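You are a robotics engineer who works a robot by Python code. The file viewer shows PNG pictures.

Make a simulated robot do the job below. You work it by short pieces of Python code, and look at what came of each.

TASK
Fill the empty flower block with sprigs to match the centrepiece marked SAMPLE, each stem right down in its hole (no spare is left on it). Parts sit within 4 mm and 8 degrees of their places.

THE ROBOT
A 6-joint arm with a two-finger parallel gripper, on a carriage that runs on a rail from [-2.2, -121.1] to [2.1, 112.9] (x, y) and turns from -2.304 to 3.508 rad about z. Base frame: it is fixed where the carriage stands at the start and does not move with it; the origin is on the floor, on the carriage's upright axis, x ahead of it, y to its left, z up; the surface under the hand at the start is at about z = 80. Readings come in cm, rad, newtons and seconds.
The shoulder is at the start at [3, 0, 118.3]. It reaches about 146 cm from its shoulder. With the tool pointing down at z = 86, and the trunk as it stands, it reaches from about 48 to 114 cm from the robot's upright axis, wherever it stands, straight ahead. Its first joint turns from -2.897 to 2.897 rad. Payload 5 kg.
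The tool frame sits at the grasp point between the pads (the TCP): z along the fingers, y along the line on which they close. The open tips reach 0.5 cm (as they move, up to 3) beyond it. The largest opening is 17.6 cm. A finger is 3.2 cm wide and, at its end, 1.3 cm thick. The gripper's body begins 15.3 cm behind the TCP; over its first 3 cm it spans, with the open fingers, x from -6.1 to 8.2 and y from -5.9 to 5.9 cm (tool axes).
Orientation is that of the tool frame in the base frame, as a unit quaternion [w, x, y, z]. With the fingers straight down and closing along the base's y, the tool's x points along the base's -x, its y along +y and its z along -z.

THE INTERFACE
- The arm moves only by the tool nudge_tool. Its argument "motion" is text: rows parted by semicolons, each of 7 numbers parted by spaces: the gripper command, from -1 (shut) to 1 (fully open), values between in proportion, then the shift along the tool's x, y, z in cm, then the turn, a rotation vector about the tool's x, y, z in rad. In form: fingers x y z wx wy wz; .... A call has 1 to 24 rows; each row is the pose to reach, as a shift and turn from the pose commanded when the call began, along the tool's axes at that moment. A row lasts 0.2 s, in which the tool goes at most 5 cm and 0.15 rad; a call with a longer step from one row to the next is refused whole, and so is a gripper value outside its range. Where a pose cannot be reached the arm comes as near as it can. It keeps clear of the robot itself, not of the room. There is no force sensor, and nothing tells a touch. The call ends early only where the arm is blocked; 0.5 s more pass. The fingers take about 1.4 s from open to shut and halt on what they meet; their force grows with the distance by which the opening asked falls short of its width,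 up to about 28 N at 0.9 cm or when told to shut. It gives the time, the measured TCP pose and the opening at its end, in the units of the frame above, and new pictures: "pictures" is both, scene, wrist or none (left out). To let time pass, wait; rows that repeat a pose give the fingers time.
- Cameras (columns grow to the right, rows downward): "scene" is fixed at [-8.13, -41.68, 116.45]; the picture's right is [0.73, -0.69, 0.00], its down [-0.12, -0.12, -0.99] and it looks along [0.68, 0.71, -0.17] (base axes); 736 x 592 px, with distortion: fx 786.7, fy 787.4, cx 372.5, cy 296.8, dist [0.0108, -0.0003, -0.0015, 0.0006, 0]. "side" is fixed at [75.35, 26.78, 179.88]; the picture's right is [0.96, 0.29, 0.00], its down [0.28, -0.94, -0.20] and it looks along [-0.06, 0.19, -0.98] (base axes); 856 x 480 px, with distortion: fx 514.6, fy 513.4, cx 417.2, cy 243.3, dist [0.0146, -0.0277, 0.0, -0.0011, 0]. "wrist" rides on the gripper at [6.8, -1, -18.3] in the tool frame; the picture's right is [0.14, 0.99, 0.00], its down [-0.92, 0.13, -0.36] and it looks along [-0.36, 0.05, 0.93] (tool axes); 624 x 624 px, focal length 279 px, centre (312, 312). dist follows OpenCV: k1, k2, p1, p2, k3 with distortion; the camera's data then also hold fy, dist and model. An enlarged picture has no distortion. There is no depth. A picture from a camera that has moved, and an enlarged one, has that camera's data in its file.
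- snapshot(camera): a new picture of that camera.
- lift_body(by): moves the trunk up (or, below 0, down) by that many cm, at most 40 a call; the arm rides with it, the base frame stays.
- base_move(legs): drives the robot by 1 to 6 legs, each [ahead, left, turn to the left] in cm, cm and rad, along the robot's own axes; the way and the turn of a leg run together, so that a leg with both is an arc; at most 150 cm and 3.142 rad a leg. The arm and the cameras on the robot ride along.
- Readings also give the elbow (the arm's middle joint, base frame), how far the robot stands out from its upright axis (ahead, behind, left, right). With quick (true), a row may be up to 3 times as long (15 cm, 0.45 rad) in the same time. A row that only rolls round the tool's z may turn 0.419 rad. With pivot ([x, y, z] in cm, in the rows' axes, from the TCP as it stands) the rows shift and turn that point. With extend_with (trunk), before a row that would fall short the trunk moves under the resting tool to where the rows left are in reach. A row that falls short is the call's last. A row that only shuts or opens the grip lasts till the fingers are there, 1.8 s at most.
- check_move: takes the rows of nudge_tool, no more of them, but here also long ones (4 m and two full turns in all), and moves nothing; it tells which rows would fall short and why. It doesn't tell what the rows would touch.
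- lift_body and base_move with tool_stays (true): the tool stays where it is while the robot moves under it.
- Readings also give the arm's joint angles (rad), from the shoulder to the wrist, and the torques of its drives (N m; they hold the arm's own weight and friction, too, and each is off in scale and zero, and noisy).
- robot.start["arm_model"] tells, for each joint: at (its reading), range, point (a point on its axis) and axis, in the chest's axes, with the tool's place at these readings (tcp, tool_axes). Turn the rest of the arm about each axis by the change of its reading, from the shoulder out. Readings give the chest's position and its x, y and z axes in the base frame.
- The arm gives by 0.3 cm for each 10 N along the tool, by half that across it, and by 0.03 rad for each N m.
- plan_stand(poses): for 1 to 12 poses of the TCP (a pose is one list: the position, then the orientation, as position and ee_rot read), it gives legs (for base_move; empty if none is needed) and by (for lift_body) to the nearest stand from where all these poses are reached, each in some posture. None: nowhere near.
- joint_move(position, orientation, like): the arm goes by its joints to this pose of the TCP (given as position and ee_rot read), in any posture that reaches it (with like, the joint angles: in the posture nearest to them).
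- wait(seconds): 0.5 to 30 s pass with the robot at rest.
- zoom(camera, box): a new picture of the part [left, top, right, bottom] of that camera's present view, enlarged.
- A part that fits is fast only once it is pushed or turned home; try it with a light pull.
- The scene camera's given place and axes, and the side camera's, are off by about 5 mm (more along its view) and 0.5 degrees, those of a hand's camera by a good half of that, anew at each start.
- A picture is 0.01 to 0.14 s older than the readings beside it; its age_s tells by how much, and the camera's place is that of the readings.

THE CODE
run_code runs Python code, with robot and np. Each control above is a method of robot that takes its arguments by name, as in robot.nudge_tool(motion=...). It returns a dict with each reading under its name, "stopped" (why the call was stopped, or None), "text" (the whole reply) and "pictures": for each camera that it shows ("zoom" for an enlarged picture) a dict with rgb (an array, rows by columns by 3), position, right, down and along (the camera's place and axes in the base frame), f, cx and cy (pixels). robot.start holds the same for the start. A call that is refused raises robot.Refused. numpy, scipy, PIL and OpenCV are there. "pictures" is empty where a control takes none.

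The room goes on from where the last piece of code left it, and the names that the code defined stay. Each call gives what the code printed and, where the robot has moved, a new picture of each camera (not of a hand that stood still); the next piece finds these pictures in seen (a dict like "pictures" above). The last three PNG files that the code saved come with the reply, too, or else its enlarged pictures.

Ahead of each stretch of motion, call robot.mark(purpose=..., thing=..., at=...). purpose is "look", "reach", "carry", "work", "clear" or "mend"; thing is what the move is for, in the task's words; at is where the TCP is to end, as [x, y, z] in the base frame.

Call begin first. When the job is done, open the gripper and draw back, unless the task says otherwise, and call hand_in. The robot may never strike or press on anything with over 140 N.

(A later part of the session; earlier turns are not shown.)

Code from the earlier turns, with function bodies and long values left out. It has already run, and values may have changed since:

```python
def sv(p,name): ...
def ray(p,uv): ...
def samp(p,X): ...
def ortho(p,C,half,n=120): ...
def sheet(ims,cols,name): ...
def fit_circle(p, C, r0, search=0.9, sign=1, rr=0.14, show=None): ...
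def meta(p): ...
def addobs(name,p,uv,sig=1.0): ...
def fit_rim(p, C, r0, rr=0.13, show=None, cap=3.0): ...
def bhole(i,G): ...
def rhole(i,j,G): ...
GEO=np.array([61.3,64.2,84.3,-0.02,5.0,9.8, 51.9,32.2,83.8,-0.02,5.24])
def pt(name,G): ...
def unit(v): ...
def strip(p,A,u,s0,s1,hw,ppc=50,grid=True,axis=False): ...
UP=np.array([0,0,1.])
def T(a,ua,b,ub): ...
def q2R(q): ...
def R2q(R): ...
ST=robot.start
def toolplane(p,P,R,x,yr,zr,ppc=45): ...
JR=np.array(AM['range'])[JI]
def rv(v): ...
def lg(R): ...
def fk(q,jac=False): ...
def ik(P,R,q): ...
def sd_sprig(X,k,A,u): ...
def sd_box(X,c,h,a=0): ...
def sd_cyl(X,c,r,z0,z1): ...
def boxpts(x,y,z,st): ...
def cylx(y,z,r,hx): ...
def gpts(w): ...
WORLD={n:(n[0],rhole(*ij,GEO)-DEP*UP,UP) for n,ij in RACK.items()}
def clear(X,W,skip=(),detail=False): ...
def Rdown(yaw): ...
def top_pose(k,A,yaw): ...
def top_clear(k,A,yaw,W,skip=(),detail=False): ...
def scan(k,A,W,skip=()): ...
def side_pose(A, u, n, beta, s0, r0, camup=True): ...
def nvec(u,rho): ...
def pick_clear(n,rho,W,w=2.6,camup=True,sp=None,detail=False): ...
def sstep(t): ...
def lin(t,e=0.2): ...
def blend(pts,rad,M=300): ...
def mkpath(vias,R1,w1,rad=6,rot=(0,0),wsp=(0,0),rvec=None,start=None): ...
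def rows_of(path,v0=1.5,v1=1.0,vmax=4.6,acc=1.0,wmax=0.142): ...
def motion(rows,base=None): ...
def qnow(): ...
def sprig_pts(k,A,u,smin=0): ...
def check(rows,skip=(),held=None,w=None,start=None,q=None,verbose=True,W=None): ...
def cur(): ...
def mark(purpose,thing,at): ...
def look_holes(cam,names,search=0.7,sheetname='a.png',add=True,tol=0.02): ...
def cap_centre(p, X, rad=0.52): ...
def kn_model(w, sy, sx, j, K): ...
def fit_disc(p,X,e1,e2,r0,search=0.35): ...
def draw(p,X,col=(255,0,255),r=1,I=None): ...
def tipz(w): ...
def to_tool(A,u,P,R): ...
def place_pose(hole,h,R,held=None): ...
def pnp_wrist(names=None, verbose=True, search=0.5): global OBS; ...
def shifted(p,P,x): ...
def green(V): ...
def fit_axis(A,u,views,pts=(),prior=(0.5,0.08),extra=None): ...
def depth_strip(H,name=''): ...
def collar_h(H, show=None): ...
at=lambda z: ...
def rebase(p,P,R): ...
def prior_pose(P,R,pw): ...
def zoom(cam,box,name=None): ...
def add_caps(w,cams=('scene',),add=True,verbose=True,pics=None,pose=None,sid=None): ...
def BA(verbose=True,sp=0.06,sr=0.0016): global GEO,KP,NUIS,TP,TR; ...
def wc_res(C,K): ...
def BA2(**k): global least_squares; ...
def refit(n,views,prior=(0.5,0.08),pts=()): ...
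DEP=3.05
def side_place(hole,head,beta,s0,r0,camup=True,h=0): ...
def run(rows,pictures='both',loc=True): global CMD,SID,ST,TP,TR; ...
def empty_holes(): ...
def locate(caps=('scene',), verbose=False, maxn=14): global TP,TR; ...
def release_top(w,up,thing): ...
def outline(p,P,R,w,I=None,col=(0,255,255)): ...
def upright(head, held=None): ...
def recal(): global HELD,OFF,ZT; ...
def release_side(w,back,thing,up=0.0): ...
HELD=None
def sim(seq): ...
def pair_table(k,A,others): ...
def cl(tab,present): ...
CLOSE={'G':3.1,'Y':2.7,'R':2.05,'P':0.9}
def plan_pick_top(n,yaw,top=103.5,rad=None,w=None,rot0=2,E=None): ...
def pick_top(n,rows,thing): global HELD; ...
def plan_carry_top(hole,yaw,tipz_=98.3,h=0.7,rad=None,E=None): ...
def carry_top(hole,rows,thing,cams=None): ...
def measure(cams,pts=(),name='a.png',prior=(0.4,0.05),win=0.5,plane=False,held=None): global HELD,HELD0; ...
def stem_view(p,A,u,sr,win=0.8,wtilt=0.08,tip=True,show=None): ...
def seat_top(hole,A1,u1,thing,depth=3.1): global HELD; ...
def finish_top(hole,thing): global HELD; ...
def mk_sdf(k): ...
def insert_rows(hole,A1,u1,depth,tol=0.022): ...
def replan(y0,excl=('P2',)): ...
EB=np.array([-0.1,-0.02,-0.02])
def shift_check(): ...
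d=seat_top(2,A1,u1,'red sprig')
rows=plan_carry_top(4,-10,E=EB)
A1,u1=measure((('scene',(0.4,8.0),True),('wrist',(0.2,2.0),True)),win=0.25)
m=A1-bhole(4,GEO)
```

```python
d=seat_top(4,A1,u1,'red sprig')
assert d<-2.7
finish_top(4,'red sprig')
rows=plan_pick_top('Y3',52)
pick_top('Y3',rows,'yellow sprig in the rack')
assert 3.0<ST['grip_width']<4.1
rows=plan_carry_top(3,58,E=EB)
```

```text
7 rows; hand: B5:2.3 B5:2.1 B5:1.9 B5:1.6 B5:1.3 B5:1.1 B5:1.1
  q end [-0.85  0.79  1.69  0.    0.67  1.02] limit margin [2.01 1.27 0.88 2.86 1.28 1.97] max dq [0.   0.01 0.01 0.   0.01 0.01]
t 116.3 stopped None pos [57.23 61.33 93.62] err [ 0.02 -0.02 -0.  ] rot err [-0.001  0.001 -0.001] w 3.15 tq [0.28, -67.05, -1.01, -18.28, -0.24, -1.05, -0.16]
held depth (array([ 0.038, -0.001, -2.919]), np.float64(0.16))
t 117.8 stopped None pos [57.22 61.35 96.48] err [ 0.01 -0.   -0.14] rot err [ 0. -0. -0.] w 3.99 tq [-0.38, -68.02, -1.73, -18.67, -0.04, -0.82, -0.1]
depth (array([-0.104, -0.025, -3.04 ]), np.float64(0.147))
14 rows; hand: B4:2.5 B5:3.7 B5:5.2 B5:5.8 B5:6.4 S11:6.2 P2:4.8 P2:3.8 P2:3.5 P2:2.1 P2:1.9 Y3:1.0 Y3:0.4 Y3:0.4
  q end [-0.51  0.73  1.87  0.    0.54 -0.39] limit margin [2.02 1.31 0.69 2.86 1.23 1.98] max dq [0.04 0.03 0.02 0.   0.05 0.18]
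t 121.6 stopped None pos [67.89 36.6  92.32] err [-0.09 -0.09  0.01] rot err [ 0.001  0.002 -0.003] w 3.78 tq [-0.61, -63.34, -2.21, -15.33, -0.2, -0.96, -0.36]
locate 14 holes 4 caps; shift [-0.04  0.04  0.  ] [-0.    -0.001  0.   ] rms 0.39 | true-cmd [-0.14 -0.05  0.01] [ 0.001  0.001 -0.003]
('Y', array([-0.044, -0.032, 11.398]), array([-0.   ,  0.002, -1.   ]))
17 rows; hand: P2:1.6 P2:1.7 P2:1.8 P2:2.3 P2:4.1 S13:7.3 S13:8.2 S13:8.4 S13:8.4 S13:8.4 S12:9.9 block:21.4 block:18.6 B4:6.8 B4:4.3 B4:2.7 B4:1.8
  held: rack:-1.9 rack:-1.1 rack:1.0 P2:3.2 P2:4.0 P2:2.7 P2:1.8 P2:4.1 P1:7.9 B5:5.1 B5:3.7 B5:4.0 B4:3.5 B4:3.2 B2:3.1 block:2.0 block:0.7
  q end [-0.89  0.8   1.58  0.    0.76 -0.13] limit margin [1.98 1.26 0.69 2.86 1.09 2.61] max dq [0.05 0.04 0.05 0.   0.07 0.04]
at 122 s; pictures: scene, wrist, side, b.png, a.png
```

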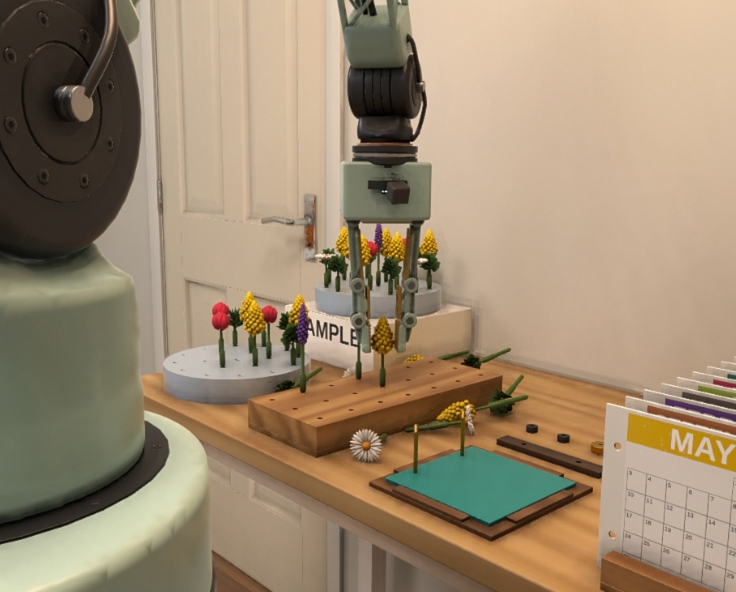

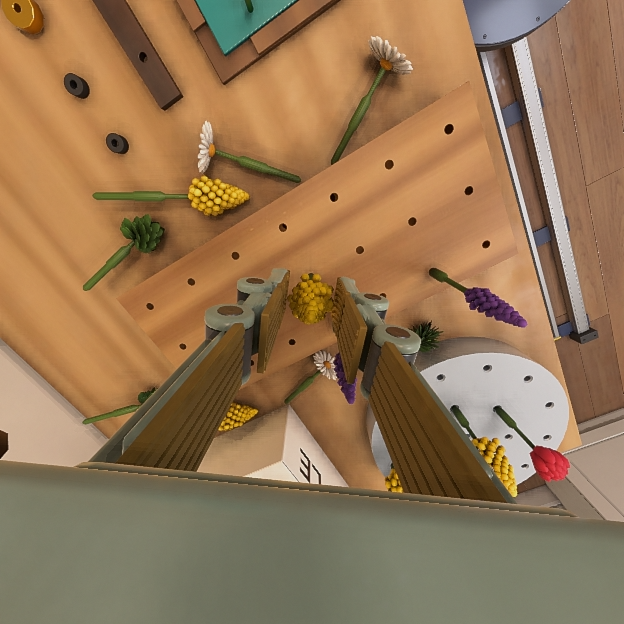

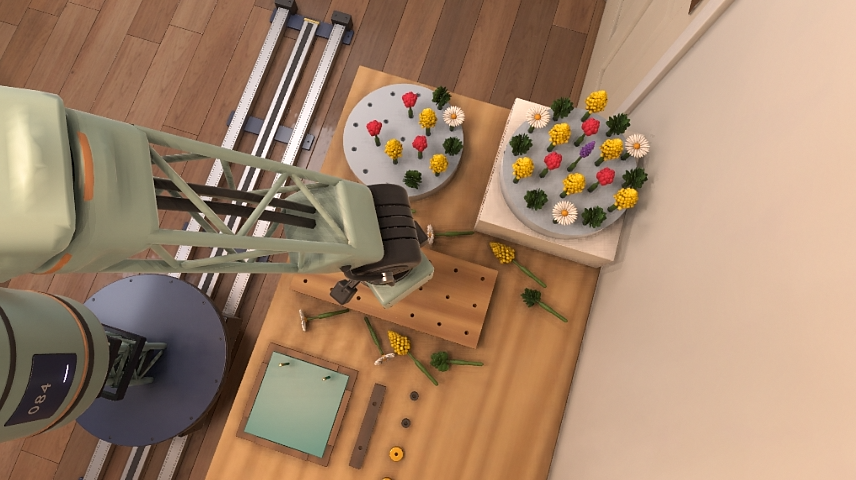

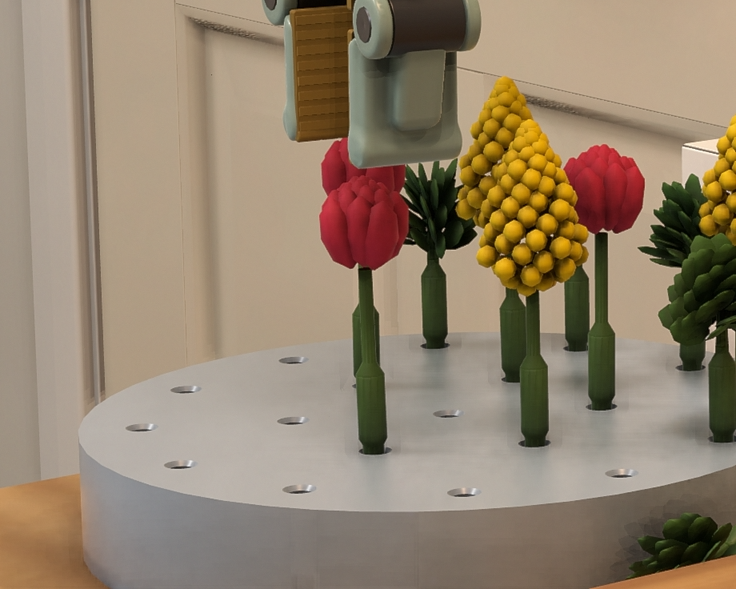

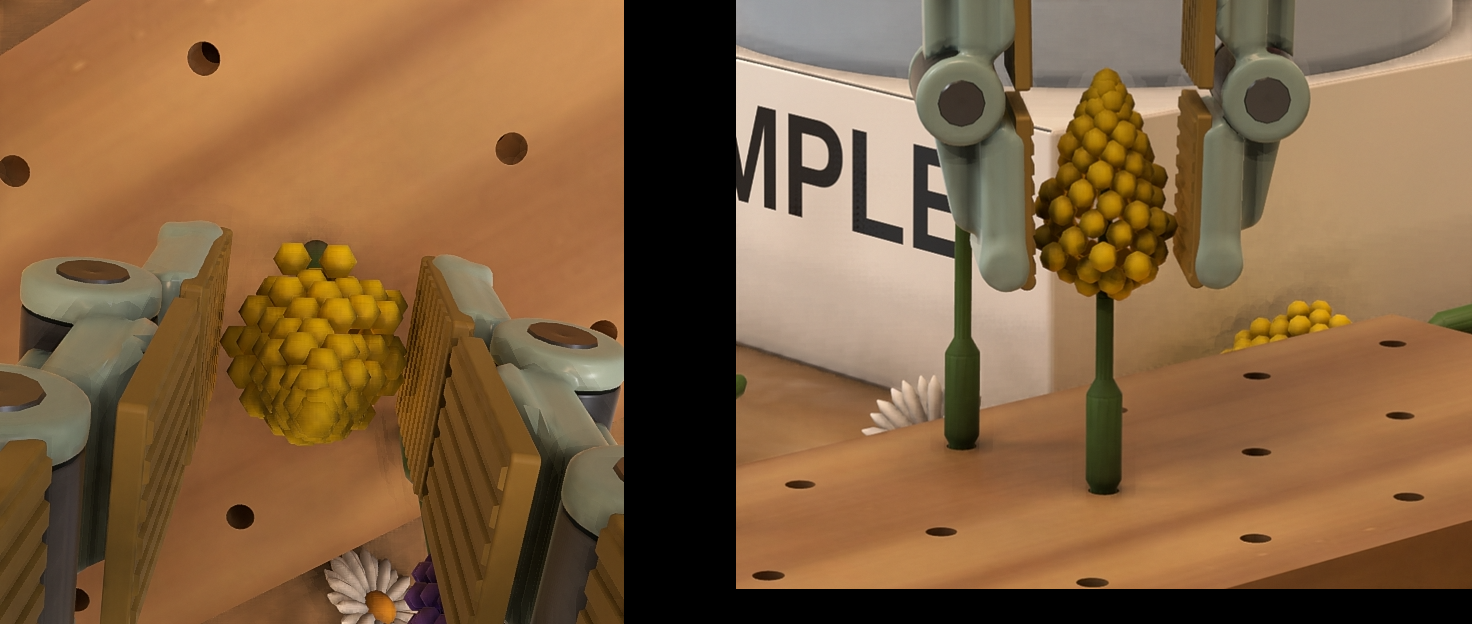

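```python
carry_top(3,rows,'yellow sprig')
H0=HELD
A1,u1=measure((('scene',(0.4,7.3),True),('wrist',(0.2,1.5),True)),win=0.3); m=A1-bhole(3,GEO); print('miss',m)
```

```text
t 125.4 stopped None pos [57.08 66.32 96.07] err [-0.07 -0.01 -0.04] rot err [0.001 0.003 0.001] w 3.78 tq [-0.39, -71.37, -1.73, -18.44, 0.04, -0.81, -0.46]
locate 7 holes 4 caps; shift [-0.02 -0.02  0.07] [ 0.001  0.    -0.   ] rms 0.5 | true-cmd [-0.08 -0.03  0.02] [0.002 0.003 0.001]
   scene off -0.01 slope -0.002 shift 0.02 tip 0.03 score 4.59
   wrist off -0.00 slope 0.014 shift 0.01 tip -0.17 score 3.26
   fit resid [ 0.1  0.1 -0.   0.4 -0.6  0.1  0. ]
   tip [57.051 66.299 84.779] axis [0.006 0.01  1.   ] in hand (array([-0.001, -0.032, 11.361]), array([-0.011,  0.004, -1.   ]))
miss [-0.043 -0.033  0.781]
at 125 s; pictures: scene, wrist, side, b.png, a.png
```

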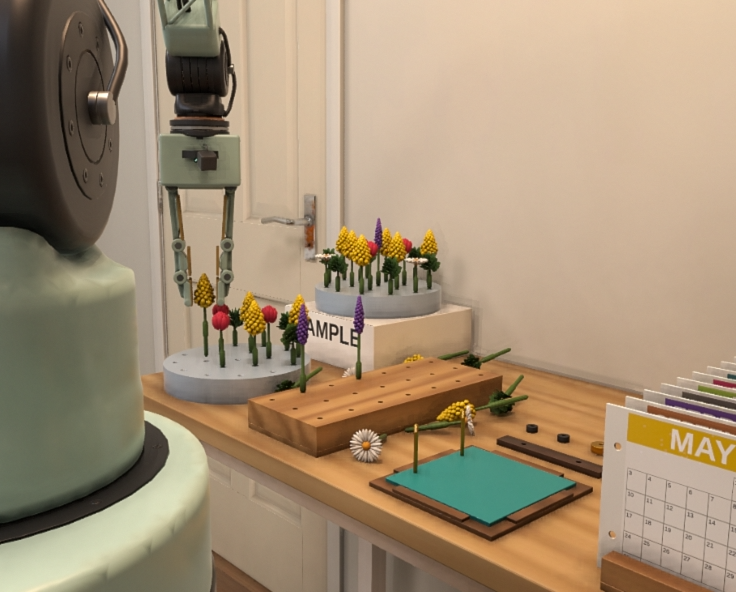

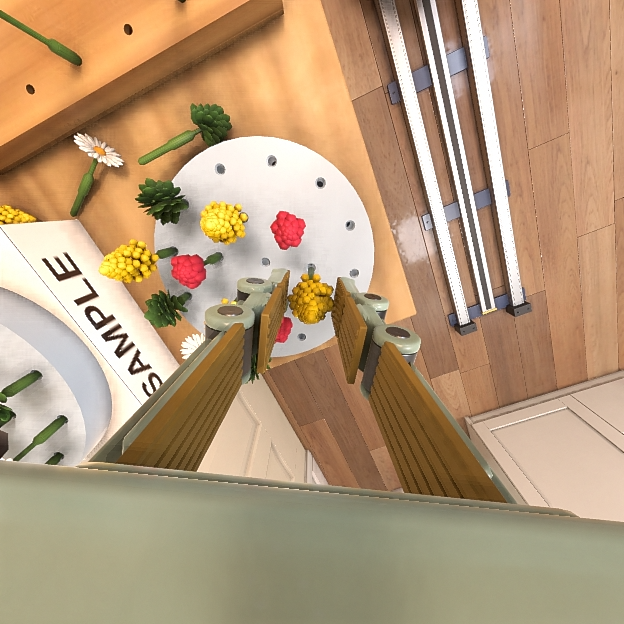

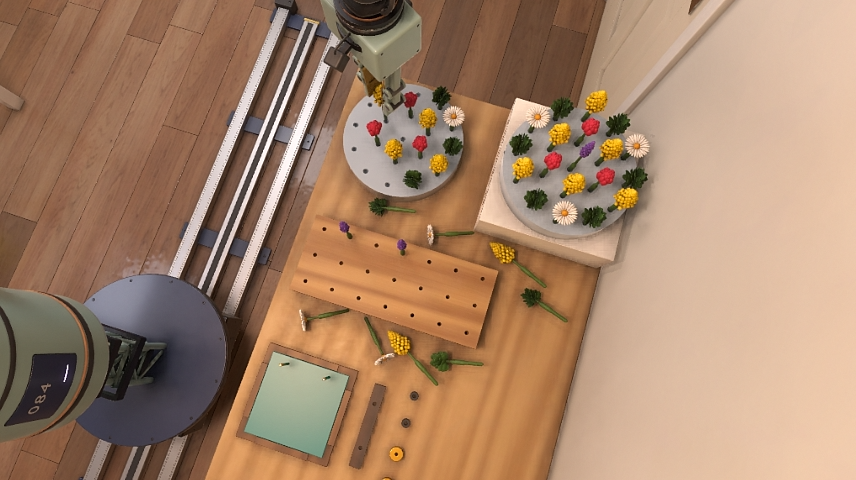

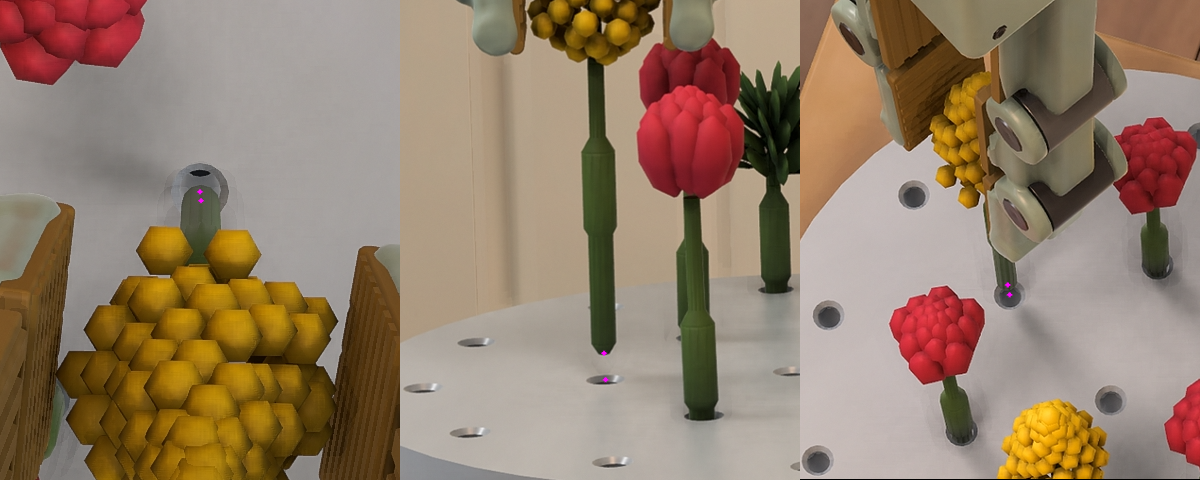

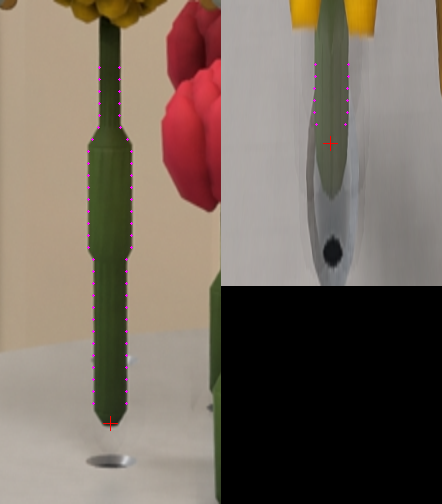

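```python
d=seat_top(3,A1,u1,'yellow sprig')
assert d<-2.7
finish_top(3,'yellow sprig')
CLOSE['P']=1.0
rows=plan_pick_top('P1',58,top=105)
pick_top('P1',rows,'purple sprig in the rack')
assert 1.3<ST['grip_width']<2.3
rows=plan_carry_top(0,58,E=EB,tipz_=97)
```

```text
7 rows; hand: B2:1.6 B2:1.5 B2:1.4 B2:1.4 B2:1.3 B2:1.3 B2:1.3
  q end [-0.89  0.84  1.59  0.    0.71 -0.13] limit margin [1.98 1.22 0.98 2.86 1.24 2.87] max dq [0.   0.01 0.   0.   0.01 0.  ]
t 127.1 stopped None pos [57.01 66.4  92.28] err [-0.18  0.04  0.04] rot err [0.001 0.002 0.001] w 3.78 tq [-1.06, -72.19, -2.35, -19.26, -0.07, -0.86, -0.08]
held depth (array([-0.06,  0.  , -2.98]), np.float64(0.16))
t 128.8 stopped None pos [57.07 66.44 98.01] err [-0.12  0.08 -0.07] rot err [0.005 0.002 0.001] w 4.66 tq [-0.94, -71.06, -1.79, -19.73, -0.12, -1.09, -0.11]
depth (array([-0.03 ,  0.002, -3.065]), np.float64(0.16))
11 rows; hand: B3:2.8 B3:4.7 block:17.0 block:17.9 block:18.1 rack:17.7 P1:3.4 P1:1.1 P1:0.6 P1:0.4 P1:0.4
  q end [-0.65  0.66  2.    0.    0.48 -0.36] limit margin [1.98 1.28 0.56 2.86 1.16 2.64] max dq [0.05 0.05 0.08 0.   0.06 0.05]
t 131.9 stopped None pos [57.49 42.06 94.28] err [-0.2  -0.    0.11] rot err [-0.003  0.001  0.001] w 1.79 tq [-0.53, -57.69, -2.37, -16.4, 0.04, -0.76, -0.47]
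locate 14 holes 4 caps; shift [-0.07 -0.   -0.08] [-0.     0.001  0.001] rms 0.36 | true-cmd [-0.28 -0.01  0.03] [-0.003  0.002  0.002]
('P', array([-0.13 , -0.159, 13.278]), array([ 0.004,  0.   , -1.   ]))
14 rows; hand: P2:5.9 DB:5.9 P2:6.9 P2:7.9 rack:18.3 rack:21.7 rack:23.3 block:23.5 sblock:22.7 S12:8.6 S12:6.9 B5:4.9 B5:3.3 B5:2.6
  held: rack:-1.9 rack:-1.1 rack:1.1 rack:4.1 GA:6.0 P2:7.5 P2:7.7 B5:4.7 B5:1.8 B5:1.6 B5:2.7 B1:2.7 block:2.0 block:0.7
  q end [-0.83  0.79  1.55  0.    0.8  -0.18] limit margin [2.03 1.27 0.56 2.86 1.08 2.64] max dq [0.04 0.06 0.09 0.01 0.08 0.04]
at 132 s; pictures: scene, wrist, side, b.png, a.png
```

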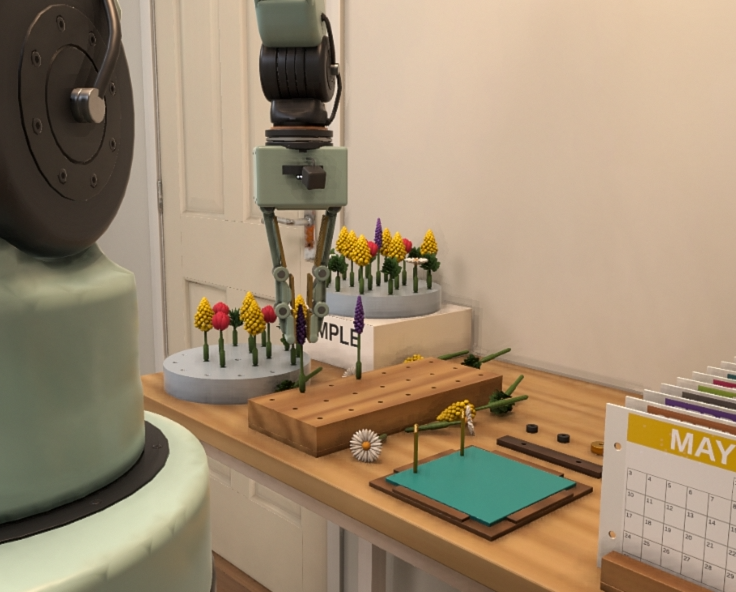

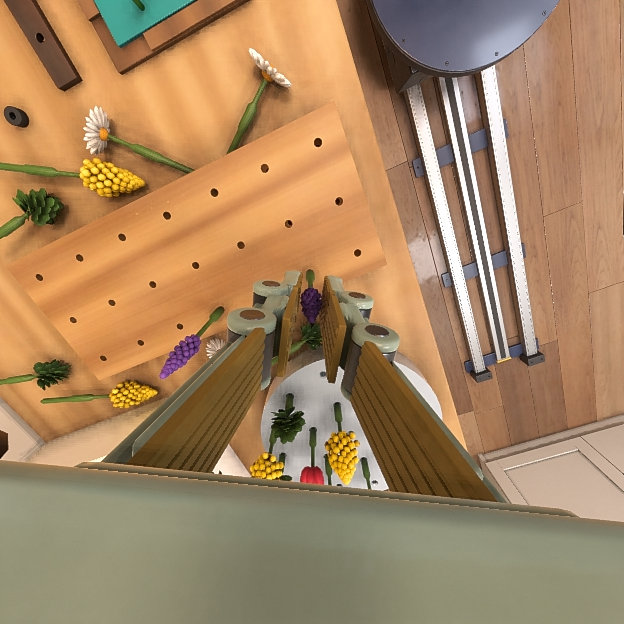

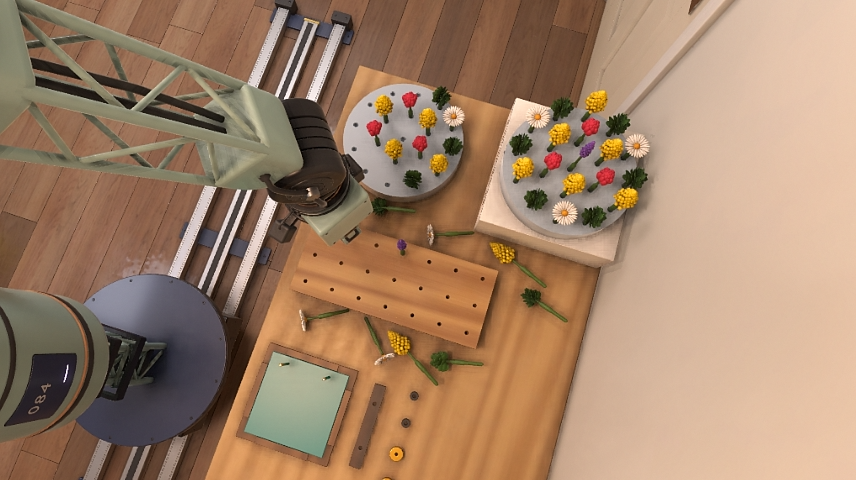

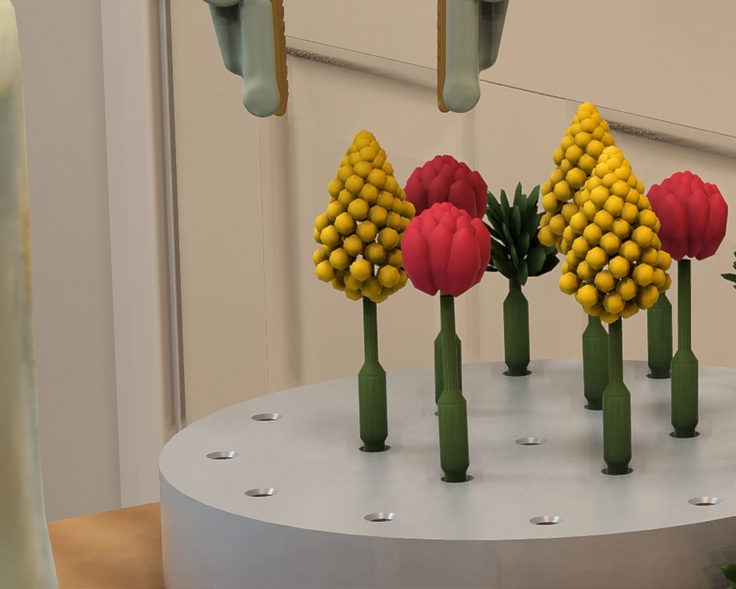

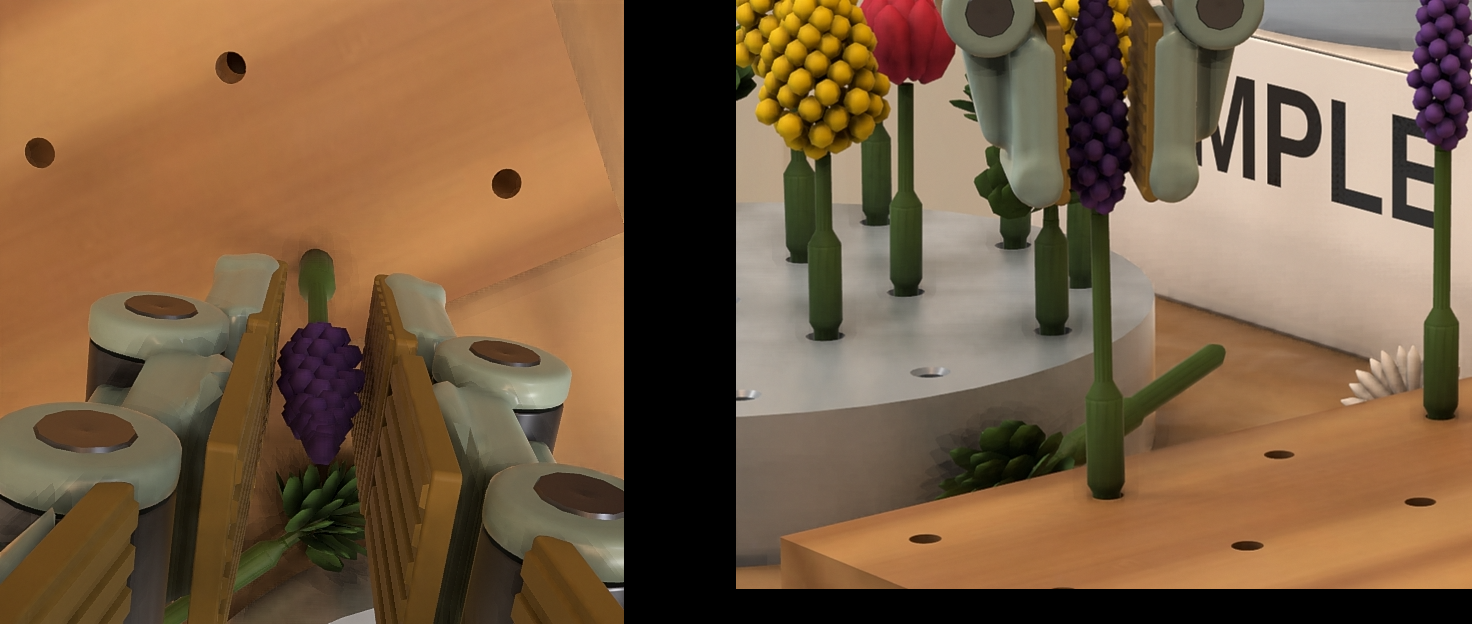

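```python
carry_top(0,rows,'purple sprig')
H0=HELD
A1,u1=measure((('scene',(0.4,9.3),True),('wrist',(0.2,2.5),True)),win=0.35); m=A1-bhole(0,GEO); print('miss',m)
```

```text
t 135.1 stopped None pos [60.97 63.83 97.89] err [-0.3   0.07 -0.1 ] rot err [-0.001  0.     0.   ] w 1.79 tq [0.32, -71.61, -3.42, -19.45, -0.29, -0.88, -0.12]
locate 12 holes 4 caps; shift [ 0.07 -0.08 -0.01] [0.002 0.001 0.001] rms 0.37 | true-cmd [-0.23 -0.01 -0.12] [0.001 0.001 0.001]
   scene off -0.09 slope -0.010 shift 0.03 tip -0.01 score 3.78
   wrist off -0.06 slope -0.014 shift -0.01 tip -0.41 score 2.79
   fit resid [ 0.2 -0.  -0.  -0.2  0.1  0.1 -0. ]
   tip [61.158 63.722 84.611] axis [-0.011  0.001  1.   ] in hand (array([-0.042, -0.126, 13.269]), array([ 0.005,  0.011, -1.   ]))
miss [-0.217 -0.035  0.613]
at 135 s; pictures: scene, wrist, side, b.png, a.png
```

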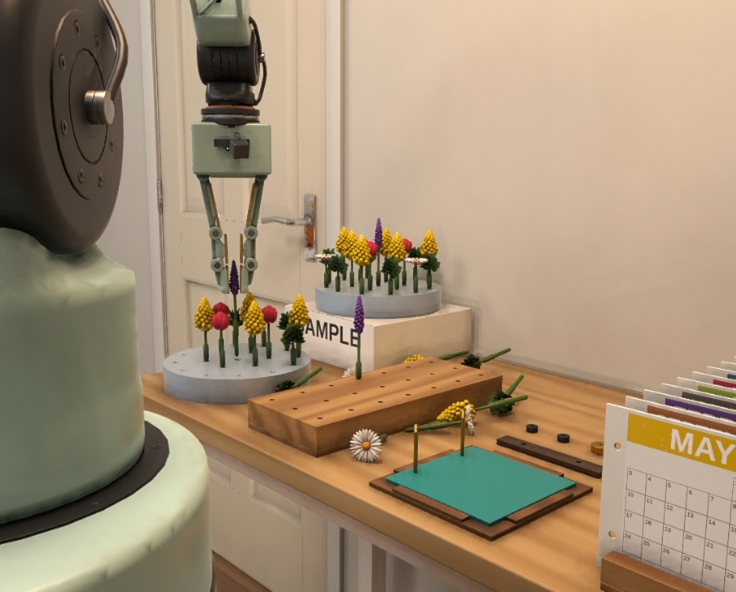

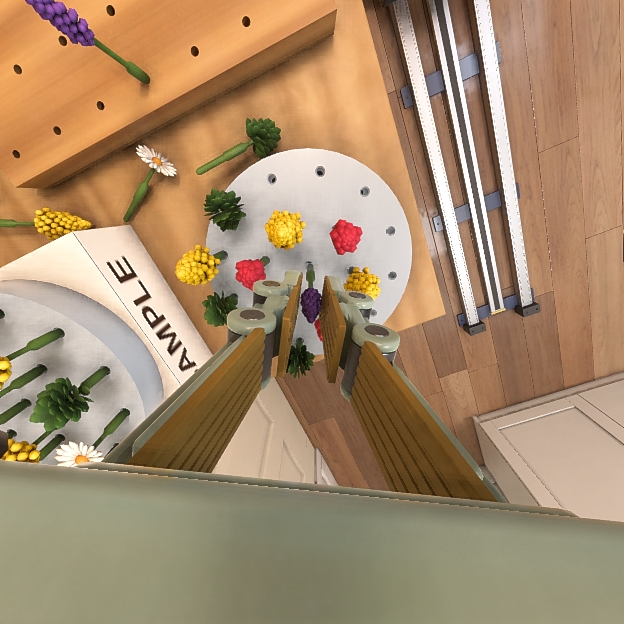

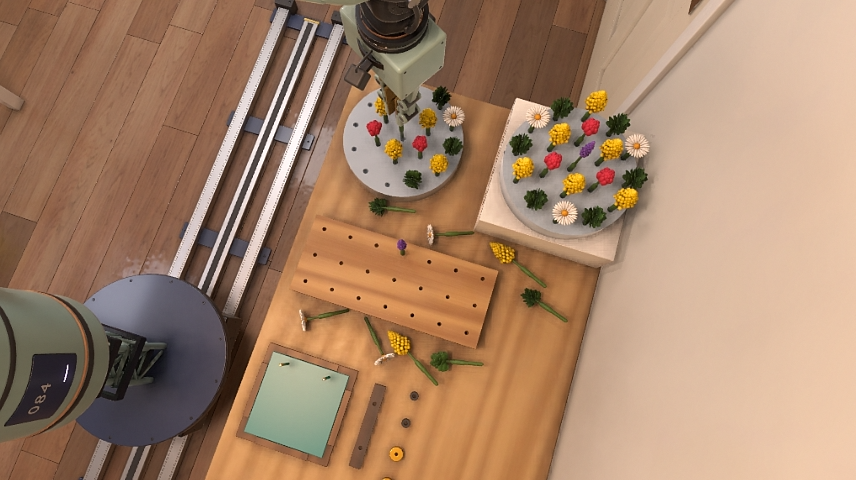

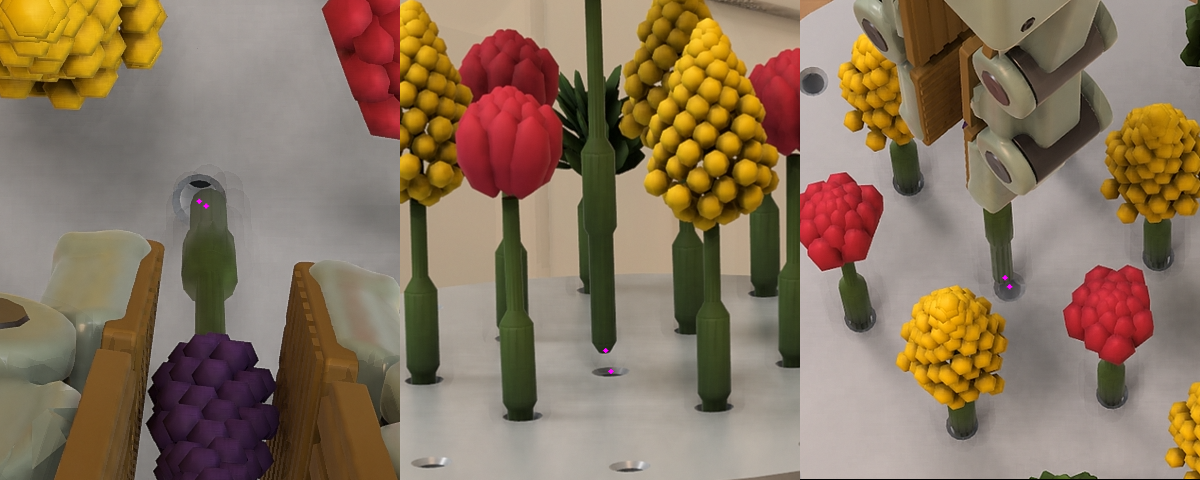

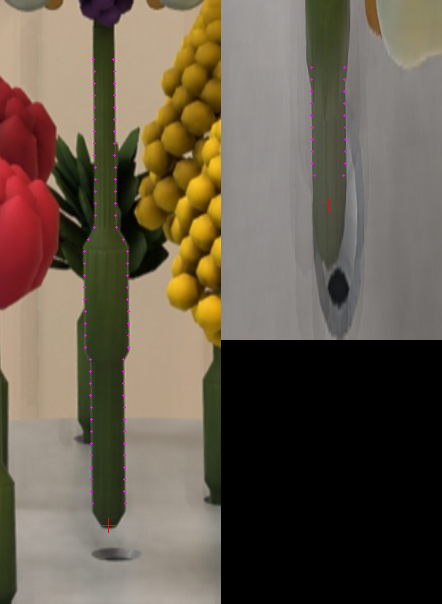

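```python
d=seat_top(0,A1,u1,'purple sprig')
assert d<-2.7
finish_top(0,'purple sprig')
W=dict(WORLD)
def best_pick(n,W,w=1.9,betas=None,top=4):
    k=n[0]; out=[]
    for beta in betas or {'D':(70,76,82),'Y':(62,68,74,80,86),'G':(80,85,90)}[k]:
        for rho in range(-30,31,5) if k!='D' else (0,3,-3):
            for r0 in {'D':(0.3,0.45,0.6),'Y':(0.5,0.8),'G':(0.6,0.9)}[k]:
                for s0 in {'D':(3.0,3.4),'Y':(2.6,3.0,3.4),'G':(2.5,2.8)}[k]:
                    kk,A,u=W[n]; P,R=side_pose(A,u,nvec(u,rho),beta,s0,r0,True); X=gpts(w)@R.T+P; X=X[X[:,2]<108]
                    own=sd_sprig(X,k,A,u)[((X-A)@u)>6.2].min()
                    X=np.concatenate([X-R[:,2]*d for d in(0,2,5)]); d=clear(X,W,(n,),True)
                    out.append((min(d[0][1],own+0.2),beta,rho,r0,s0,round(own,2),d[:3]))
    out.sort(key=lambda t:-t[0]); return out[:top]
for n in('DD','GC','YB','GB','YA','DC','GA'):
    print(n)
    for o in best_pick(n,W,1.9 if n!='GA' else 1.5): print('   ',o)
    del W[n]
```

```text
7 rows; hand: B1:2.5 B1:2.4 B1:2.2 B1:1.9 B1:1.5 B1:1.3 B1:1.1
  q end [-0.83  0.83  1.56  0.    0.75 -0.18] limit margin [2.03 1.23 1.01 2.86 1.21 2.82] max dq [0.   0.01 0.01 0.   0.01 0.  ]
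t 136.8 stopped None pos [61.37 63.75 94.21] err [-0.08 -0.04 -0.08] rot err [-0. -0. -0.] w 1.79 tq [-0.38, -72.48, -2.99, -20.06, -0.17, -0.83, -0.11]
held depth (array([-0.032, -0.011, -3.02 ]), np.float64(0.157))
t 138.3 stopped None pos [ 61.29  63.63 100.29] err [-0.16 -0.16 -0.04] rot err [ 0.004 -0.001 -0.001] w 2.71 tq [0.16, -71.05, -1.43, -20.56, -0.15, -1.05, -0.19]
depth (array([-0.108, -0.031, -3.032]), np.float64(0.153))
DD
    (0.5, 82, 0, 0.3, 3.4, np.float64(0.76), [('table', 0.5), ('rack', 0.97), ('box', 3.03)])
    (0.42, 82, 0, 0.3, 3.0, np.float64(0.76), [('table', 0.42), ('rack', 1.04), ('box', 2.64)])
    (0.41, 82, 3, 0.3, 3.4, np.float64(0.76), [('table', 0.41), ('rack', 1.18), ('S13', 2.7)])
    (0.41, 82, -3, 0.3, 3.4, np.float64(0.76), [('table', 0.41), ('rack', 0.73), ('box', 2.99)])
GC
    (1.35, 90, -10, 0.6, 2.5, np.float64(6.05), [('YB', 1.35), ('table', 1.41), ('wall', 5.76)])
    (1.28, 90, -15, 0.6, 2.5, np.float64(6.04), [('table', 1.28), ('YB', 1.35), ('wall', 5.8)])
    (1.27, 90, -5, 0.6, 2.5, np.float64(6.05), [('YB', 1.27), ('table', 1.55), ('S15', 4.34)])
    (1.24, 90, -5, 0.9, 2.5, np.float64(6.05), [('YB', 1.24), ('table', 1.27), ('S15', 4.33)])
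YB
    (1.31, 86, -10, 0.5, 2.6, np.float64(3.24), [('table', 1.31), ('box', 1.49), ('rack', 1.78)])
    (1.18, 86, -15, 0.5, 2.6, np.float64(3.24), [('table', 1.18), ('rack', 1.61), ('box', 1.82)])
    (1.05, 86, -20, 0.5, 2.6, np.float64(3.24), [('table', 1.05), ('rack', 1.42), ('box', 2.17)])
    (1.02, 86, -10, 0.8, 2.6, np.float64(3.07), [('table', 1.02), ('box', 1.47), ('rack', 1.73)])
GB
    (0.82, 90, -30, 0.6, 2.8, np.float64(6.04), [('table', 0.82), ('rack', 0.87), ('YA', 1.54)])
    (0.81, 90, -25, 0.6, 2.8, np.float64(6.04), [('rack', 0.81), ('table', 0.93), ('YA', 1.44)])
    (0.8, 90, -30, 0.6, 2.5, np.float64(6.04), [('rack', 0.8), ('table', 0.91), ('YA', 1.82)])
    (0.76, 90, -20, 0.6, 2.8, np.float64(6.04), [('rack', 0.76), ('table', 1.05), ('YA', 1.38)])
YA
    (1.77, 86, 0, 0.5, 2.6, np.float64(3.24), [('table', 1.77), ('posts', 2.36), ('rack', 2.49)])
    (1.62, 86, -5, 0.5, 2.6, np.float64(3.24), [('table', 1.62), ('posts', 2.26), ('rack', 2.82)])
    (1.62, 86, 5, 0.5, 2.6, np.float64(3.24), [('table', 1.62), ('rack', 2.11), ('posts', 2.47)])
    (1.47, 86, -10, 0.5, 2.6, np.float64(3.24), [('table', 1.47), ('posts', 2.19), ('rack', 3.16)])
DC
    (0.51, 82, 0, 0.3, 3.4, np.float64(0.76), [('rack', 0.51), ('table', 0.54), ('posts', 3.38)])
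    (0.45, 82, 3, 0.3, 3.4, np.float64(0.76), [('table', 0.45), ('rack', 0.69), ('posts', 3.39)])
    (0.39, 82, 0, 0.45, 3.4, np.float64(0.76), [('table', 0.39), ('rack', 0.48), ('posts', 3.36)])
    (0.37, 76, 0, 0.3, 3.4, np.float64(0.76), [('table', 0.37), ('rack', 0.76), ('posts', 3.34)])
GA
    (0.23, 90, -30, 0.6, 2.5, np.float64(6.04), [('block', 0.23), ('rack', 0.52), ('table', 1.04)])
    (0.23, 90, -30, 0.6, 2.8, np.float64(6.04), [('block', 0.23), ('rack', 0.46), ('table', 0.95)])
    (0.18, 90, -25, 0.6, 2.5, np.float64(6.04), [('block', 0.18), ('rack', 0.79), ('table', 1.13)])
    (0.18, 90, -25, 0.6, 2.8, np.float64(6.04), [('block', 0.18), ('rack', 0.73), ('table', 1.05)])
at 138 s; pictures: scene, wrist, side, b.png
```

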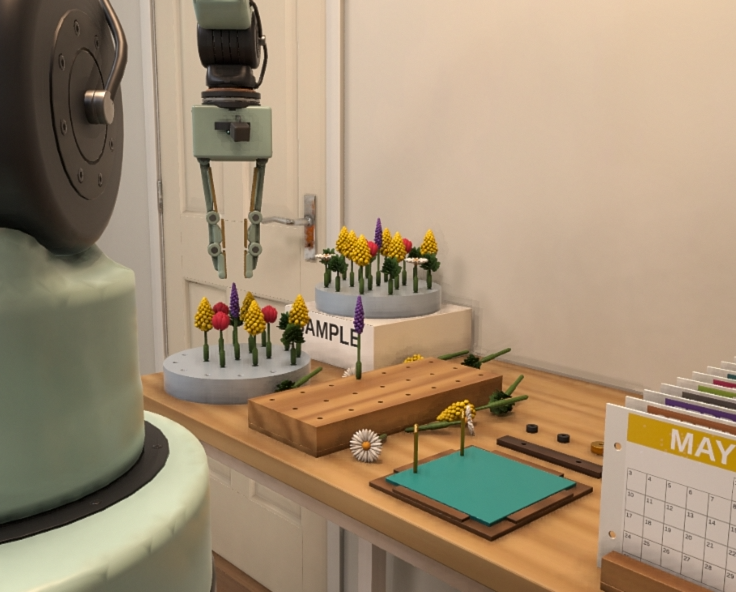

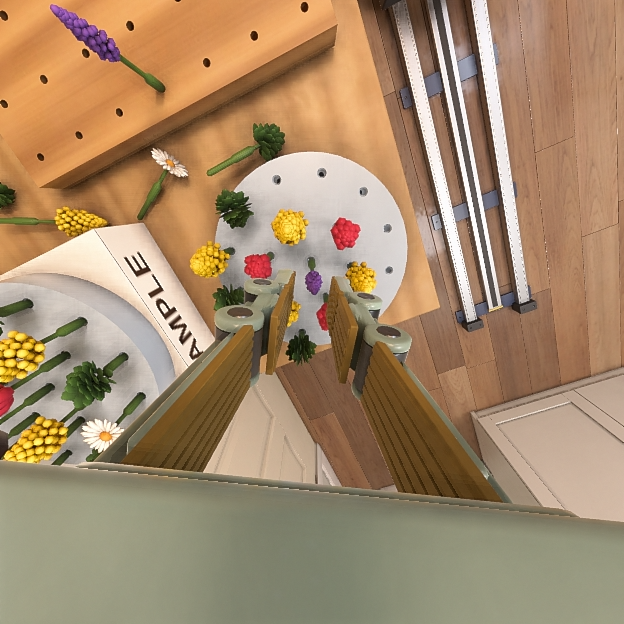

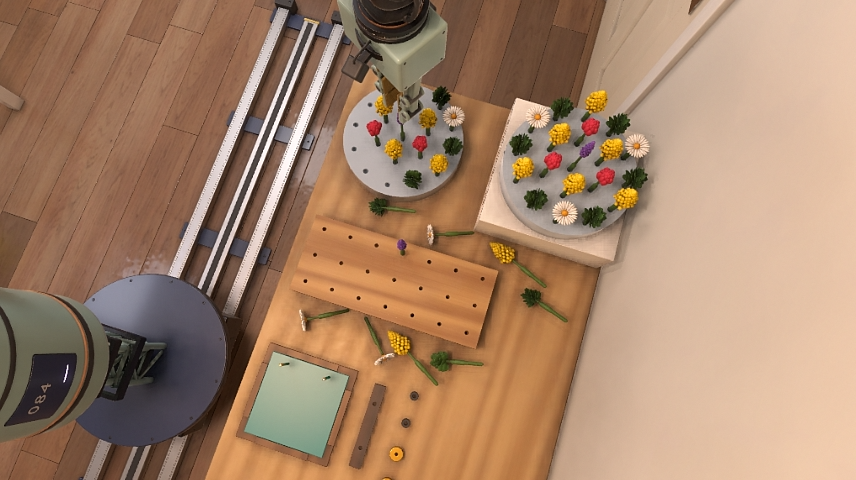

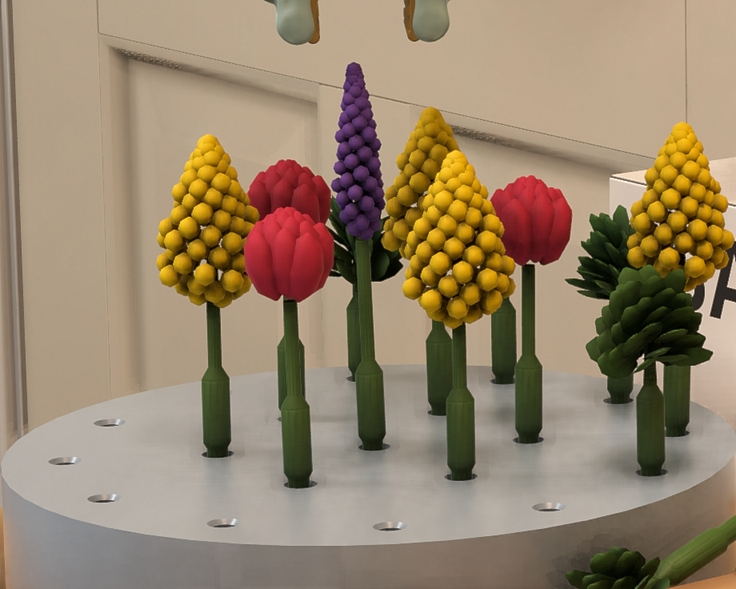

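```python
GRASP={'DD':(0,76,3.4,0.4),'GC':(-5,88,2.75,0.8),'YB':(-12,80,3.3,0.6),'GB':(-22,88,2.75,0.7),'YA':(0,76,3.3,0.7),'DC':(0,78,3.4,0.42),'GA':(-27,88,2.75,0.65)}
SEQ=[('DD',15),('GC',14),('YB',9),('GB',10),('YA',13),('DC',11),('GA',12)]
W=dict(WORLD); qv=qnow()
for n,h in SEQ:
    rho,beta,s0,r0=GRASP[n]; k,A,u=W[n]
    for camup in ((True,) if n!='DC' else (True,False)):
        Pk,Rk=side_pose(A,u,nvec(u,rho),beta,s0,r0,camup); v0=lg(Rk@Rdown(20).T)
        q=ik(np.array([65,45,100.]),Rdown(20),qv)[0]
        for t in np.linspace(0,1,20): q,e=ik(np.array([65,45,100.])*(1-t)+Pk*t,rv(v0*t)@Rdown(20),q)
        print(n,camup,'pick q',q.round(2),pick_clear(n,rho,W,1.9,camup,(beta,s0,r0),True)[:3])
        W2=dict(W); del W2[n]
        for head in(-60,-45,-30,-15,0,15,30):
            Pp,Rp=side_place(h,head,beta,s0,r0,camup,h=max(0,DEP+0.3-s0)); X=gpts(2.1)@Rp.T+Pp; X=np.concatenate([X,X+UP*2,X+UP*4,X-Rp[:,2]*3]); d=clear(X,W2,(),True); d=[x for x in d if x[0]!='block' or x[1]<0.1]
            if d[0][1]<0.2: continue
            v=lg(Rp@Rk.T); qq=q.copy();Q=[qq]
            for t in np.linspace(0,1,23)[1:]: qq,e=ik(Pk*(1-t)+Pp*t+UP*14*np.sin(np.pi*t),rv(v*t)@Rk,qq); Q.append(qq)
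            Q=np.array(Q); print('    ->',h,'head',head,'ang %.0f'%np.degrees(np.linalg.norm(v)),'q',qq.round(2),'margin %.2f'%np.minimum(Q-JR[:,0],JR[:,1]-Q).min(),'dq',np.abs(np.diff(Q,axis=0)).max().round(2),d[:2])
    del W[n]; W['B%d'%h]=(k,bhole(h,GEO)-DEP*UP,UP)
sv(np.zeros((8,8,3),np.uint8),'a.png')
```

```text
DD True pick q [-0.6   0.94  1.61 -0.02  0.54  0.23] [('table', 0.24), ('rack', 0.55), ('box', 3.48)]
    -> 15 head 0 ang 163 q [-1.15  1.13  2.14 -2.02  1.38  0.12] margin 0.43 dq 0.13 [('B5', 0.48), ('GA', 1.56)]
    -> 15 head 15 ang 175 q [-1.06  1.15  2.29 -2.37  1.54  0.21] margin 0.28 dq 0.14 [('B5', 0.5), ('GA', 1.6)]
    -> 15 head 30 ang 174 q [-0.91  1.17  2.39  3.52  1.71  0.15] margin -0.66 dq 0.2 [('B5', 0.61), ('GA', 1.26)]
GC True pick q [-0.47  1.02  1.41 -0.43  0.46  1.2 ] [('YB', 0.97), ('table', 1.19), ('S15', 4.33)]
    -> 14 head -30 ang 178 q [-1.26  1.28  1.68 -1.35  1.58 -0.18] margin 0.42 dq 0.13 [('B4', 0.55), ('B5', 1.74)]
    -> 14 head -15 ang 173 q [-1.28  1.26  1.89 -1.6   1.54  6.29] margin -3.29 dq 1.94 [('B4', 1.72), ('B5', 2.02)]
    -> 14 head 0 ang 164 q [-1.25  1.26  2.08  4.39  1.6   0.19] margin -1.53 dq 1.92 [('B15', 1.79), ('B4', 2.31)]
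    -> 14 head 15 ang 155 q [-1.17  1.28  2.24  4.08  1.77  0.31] margin -1.21 dq 0.75 [('B15', 1.33), ('B4', 2.23)]
    -> 14 head 30 ang 147 q [-1.02  1.32  2.35  3.7   2.    0.27] margin -0.83 dq 0.47 [('B15', 1.0), ('rack', 1.95)]
YB True pick q [-0.54  0.97  1.58 -0.7   0.28  1.64] [('rack', 0.66), ('table', 0.72), ('box', 1.11)]
    -> 9 head -60 ang 166 q [-1.19  1.73  0.16 -1.12  2.13 -1.05] margin -0.18 dq 0.28 [('B8', 1.03), ('B2', 1.54)]
    -> 9 head -45 ang 175 q [-1.23  1.49  0.8  -1.14  1.78 -0.77] margin 0.16 dq 0.26 [('B2', 1.22), ('B8', 1.35)]
    -> 9 head -30 ang 175 q [-1.26  1.35  1.17 -1.29  1.55  5.69] margin -2.68 dq 0.74 [('B2', 0.98), ('B8', 1.79)]
    -> 9 head -15 ang 166 q [-1.27  1.27  1.46 -1.53  1.4   5.87] margin -2.87 dq 0.79 [('B2', 1.02), ('B8', 2.06)]
    -> 9 head 0 ang 156 q [-1.25  1.21  1.7  -1.84  1.33  6.06] margin -3.06 dq 1.1 [('B2', 0.92), ('B3', 1.59)]
    -> 9 head 15 ang 147 q [-1.2   1.18  1.9   0.95 -1.36  3.09] margin -0.09 dq 0.77 [('B2', 0.29), ('B3', 0.4)]
GB True pick q [-0.14  0.88  1.9   1.43  0.41 -1.48] [('rack', 0.72), ('table', 0.83), ('YA', 1.35)]
    -> 10 head -60 ang 151 q [-1.23  1.79  0.14 -1.23  2.22 -1.08] margin -0.21 dq 0.39 [('B9', 0.8), ('B3', 2.7)]
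    -> 10 head -45 ang 159 q [-1.28  1.51  0.85 -1.18  1.89 -0.71] margin 0.12 dq 0.4 [('B9', 0.96), ('B3', 2.3)]
    -> 10 head -30 ang 168 q [-1.32  1.4   1.21 -1.32  1.68 -0.52] margin 0.33 dq 0.41 [('B9', 1.32), ('B3', 1.94)]
    -> 10 head -15 ang 177 q [-1.33  1.32  1.49 -1.54  1.55 -0.33] margin 0.46 dq 0.46 [('B9', 1.7), ('B3', 1.76)]
    -> 10 head 0 ang 174 q [-1.32  1.27  1.73  4.47  1.5  -0.14] margin -1.61 dq 0.18 [('B3', 1.75), ('B9', 2.15)]
    -> 10 head 15 ang 165 q [-1.27  1.25  1.92  4.15  1.55  0.03] margin -1.29 dq 0.17 [('B3', 1.14), ('B9', 2.4)]
YA True pick q [-0.45  0.83  2.02 -1.37  0.32  2.29] [('table', 0.94), ('rack', 1.4), ('DC', 2.02)]
    -> 13 head -60 ang 160 q [-1.21  1.31  1.23 -0.86  1.72 -0.46] margin 0.29 dq 0.4 [('B4', 0.86), ('B14', 1.46)]
    -> 13 head -45 ang 170 q [-1.27  1.24  1.47 -1.04  1.54 -0.38] margin 0.45 dq 0.37 [('B4', 0.97), ('B14', 1.74)]
    -> 13 head -30 ang 180 q [-1.31  1.18  1.69 -1.26  1.4   6.02] margin -3.02 dq 0.4 [('B4', 0.84), ('B14', 1.42)]
    -> 13 head -15 ang 170 q [-1.32  1.15  1.9  -1.54  1.33  6.19] margin -3.19 dq 0.41 [('B4', 0.98), ('B14', 0.99)]
    -> 13 head 0 ang 160 q [-1.3   1.13  2.1  -1.86  1.35  6.37] margin -3.37 dq 0.48 [('B14', 0.72), ('B4', 1.28)]
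    -> 13 head 15 ang 151 q [-1.24  1.14  2.26 -2.2   1.48  6.5 ] margin -3.50 dq 0.73 [('B14', 0.57), ('B4', 1.7)]
    -> 13 head 30 ang 142 q [-1.12  1.17  2.38  0.58 -1.67  3.37] margin -0.37 dq 0.58 [('B14', 0.68), ('B4', 1.98)]
DC True pick q [-0.36  0.82  2.    0.05  0.34 -2.02] [('table', 0.36), ('rack', 0.66), ('posts', 3.34)]
    -> 11 head -45 ang 79 q [-1.3   1.35  1.14 -1.03  1.7  -0.56] margin 0.31 dq 0.23 [('B10', 0.66), ('B3', 1.76)]
    -> 11 head -30 ang 81 q [-1.34  1.27  1.41 -1.22  1.51 -0.44] margin 0.50 dq 0.22 [('B10', 0.7), ('B3', 2.01)]
    -> 11 head -15 ang 84 q [-1.36  1.2   1.66 -1.47  1.38 -0.28] margin 0.47 dq 0.22 [('B10', 0.79), ('B3', 1.7)]
    -> 11 head 0 ang 90 q [-1.35  1.17  1.88 -1.77  1.34 -0.1 ] margin 0.41 dq 0.24 [('B10', 1.09), ('B3', 1.27)]
    -> 11 head 15 ang 97 q [-1.3   1.15  2.06 -2.12  1.4   0.07] margin 0.32 dq 0.29 [('B3', 0.94), ('B10', 1.43)]
    -> 11 head 30 ang 106 q [-1.2   1.16  2.21 -2.49  1.54  0.14] margin 0.22 dq 0.39 [('B3', 0.62), ('B10', 1.87)]
DC False pick q [-0.36  0.82  2.    0.05  0.34  1.13] [('table', 0.36), ('rack', 0.66), ('posts', 3.34)]
    -> 11 head -45 ang 79 q [-1.3   1.35  1.14 -1.03  1.7   2.58] margin 0.31 dq 0.23 [('B10', 0.66), ('B3', 1.76)]
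    -> 11 head -30 ang 81 q [-1.34  1.27  1.41 -1.22  1.51  2.7 ] margin 0.27 dq 0.22 [('B10', 0.7), ('B3', 2.01)]
    -> 11 head -15 ang 84 q [-1.36  1.2   1.66 -1.47  1.38  2.86] margin 0.12 dq 0.22 [('B10', 0.79), ('B3', 1.7)]
    -> 11 head 0 ang 90 q [-1.35  1.17  1.88 -1.77  1.34  3.05] margin -0.06 dq 0.24 [('B10', 1.09), ('B3', 1.27)]
    -> 11 head 15 ang 97 q [-1.3   1.15  2.06 -2.12  1.4   3.21] margin -0.24 dq 0.29 [('B3', 0.94), ('B10', 1.43)]
    -> 11 head 30 ang 106 q [-1.2   1.16  2.21 -2.49  1.54  3.28] margin -0.37 dq 0.39 [('B3', 0.62), ('B10', 1.87)]
GA True pick q [-0.57  0.84  2.18  2.51  0.47 -2.08] [('block', -0.06), ('rack', 0.46), ('table', 0.77)]
    -> 12 head -15 ang 176 q [-1.37  1.27  1.73  4.78  1.55 -0.14] margin -1.92 dq 0.16 [('B11', 0.59), ('B13', 0.96)]
    -> 12 head 0 ang 167 q [-1.36  1.25  1.94  4.5   1.55  0.05] margin -1.64 dq 0.15 [('B11', 0.63), ('B13', 0.82)]
    -> 12 head 15 ang 158 q [-1.31  1.26  2.12  4.19  1.65  0.2 ] margin -1.33 dq 0.15 [('B13', 0.74), ('B11', 0.8)]
    -> 12 head 30 ang 150 q [-1.2   1.29  2.25  3.85  1.84  0.25] margin -0.98 dq 0.15 [('B13', 0.22), ('B11', 1.16)]
at 138 s; pictures: a.png
```

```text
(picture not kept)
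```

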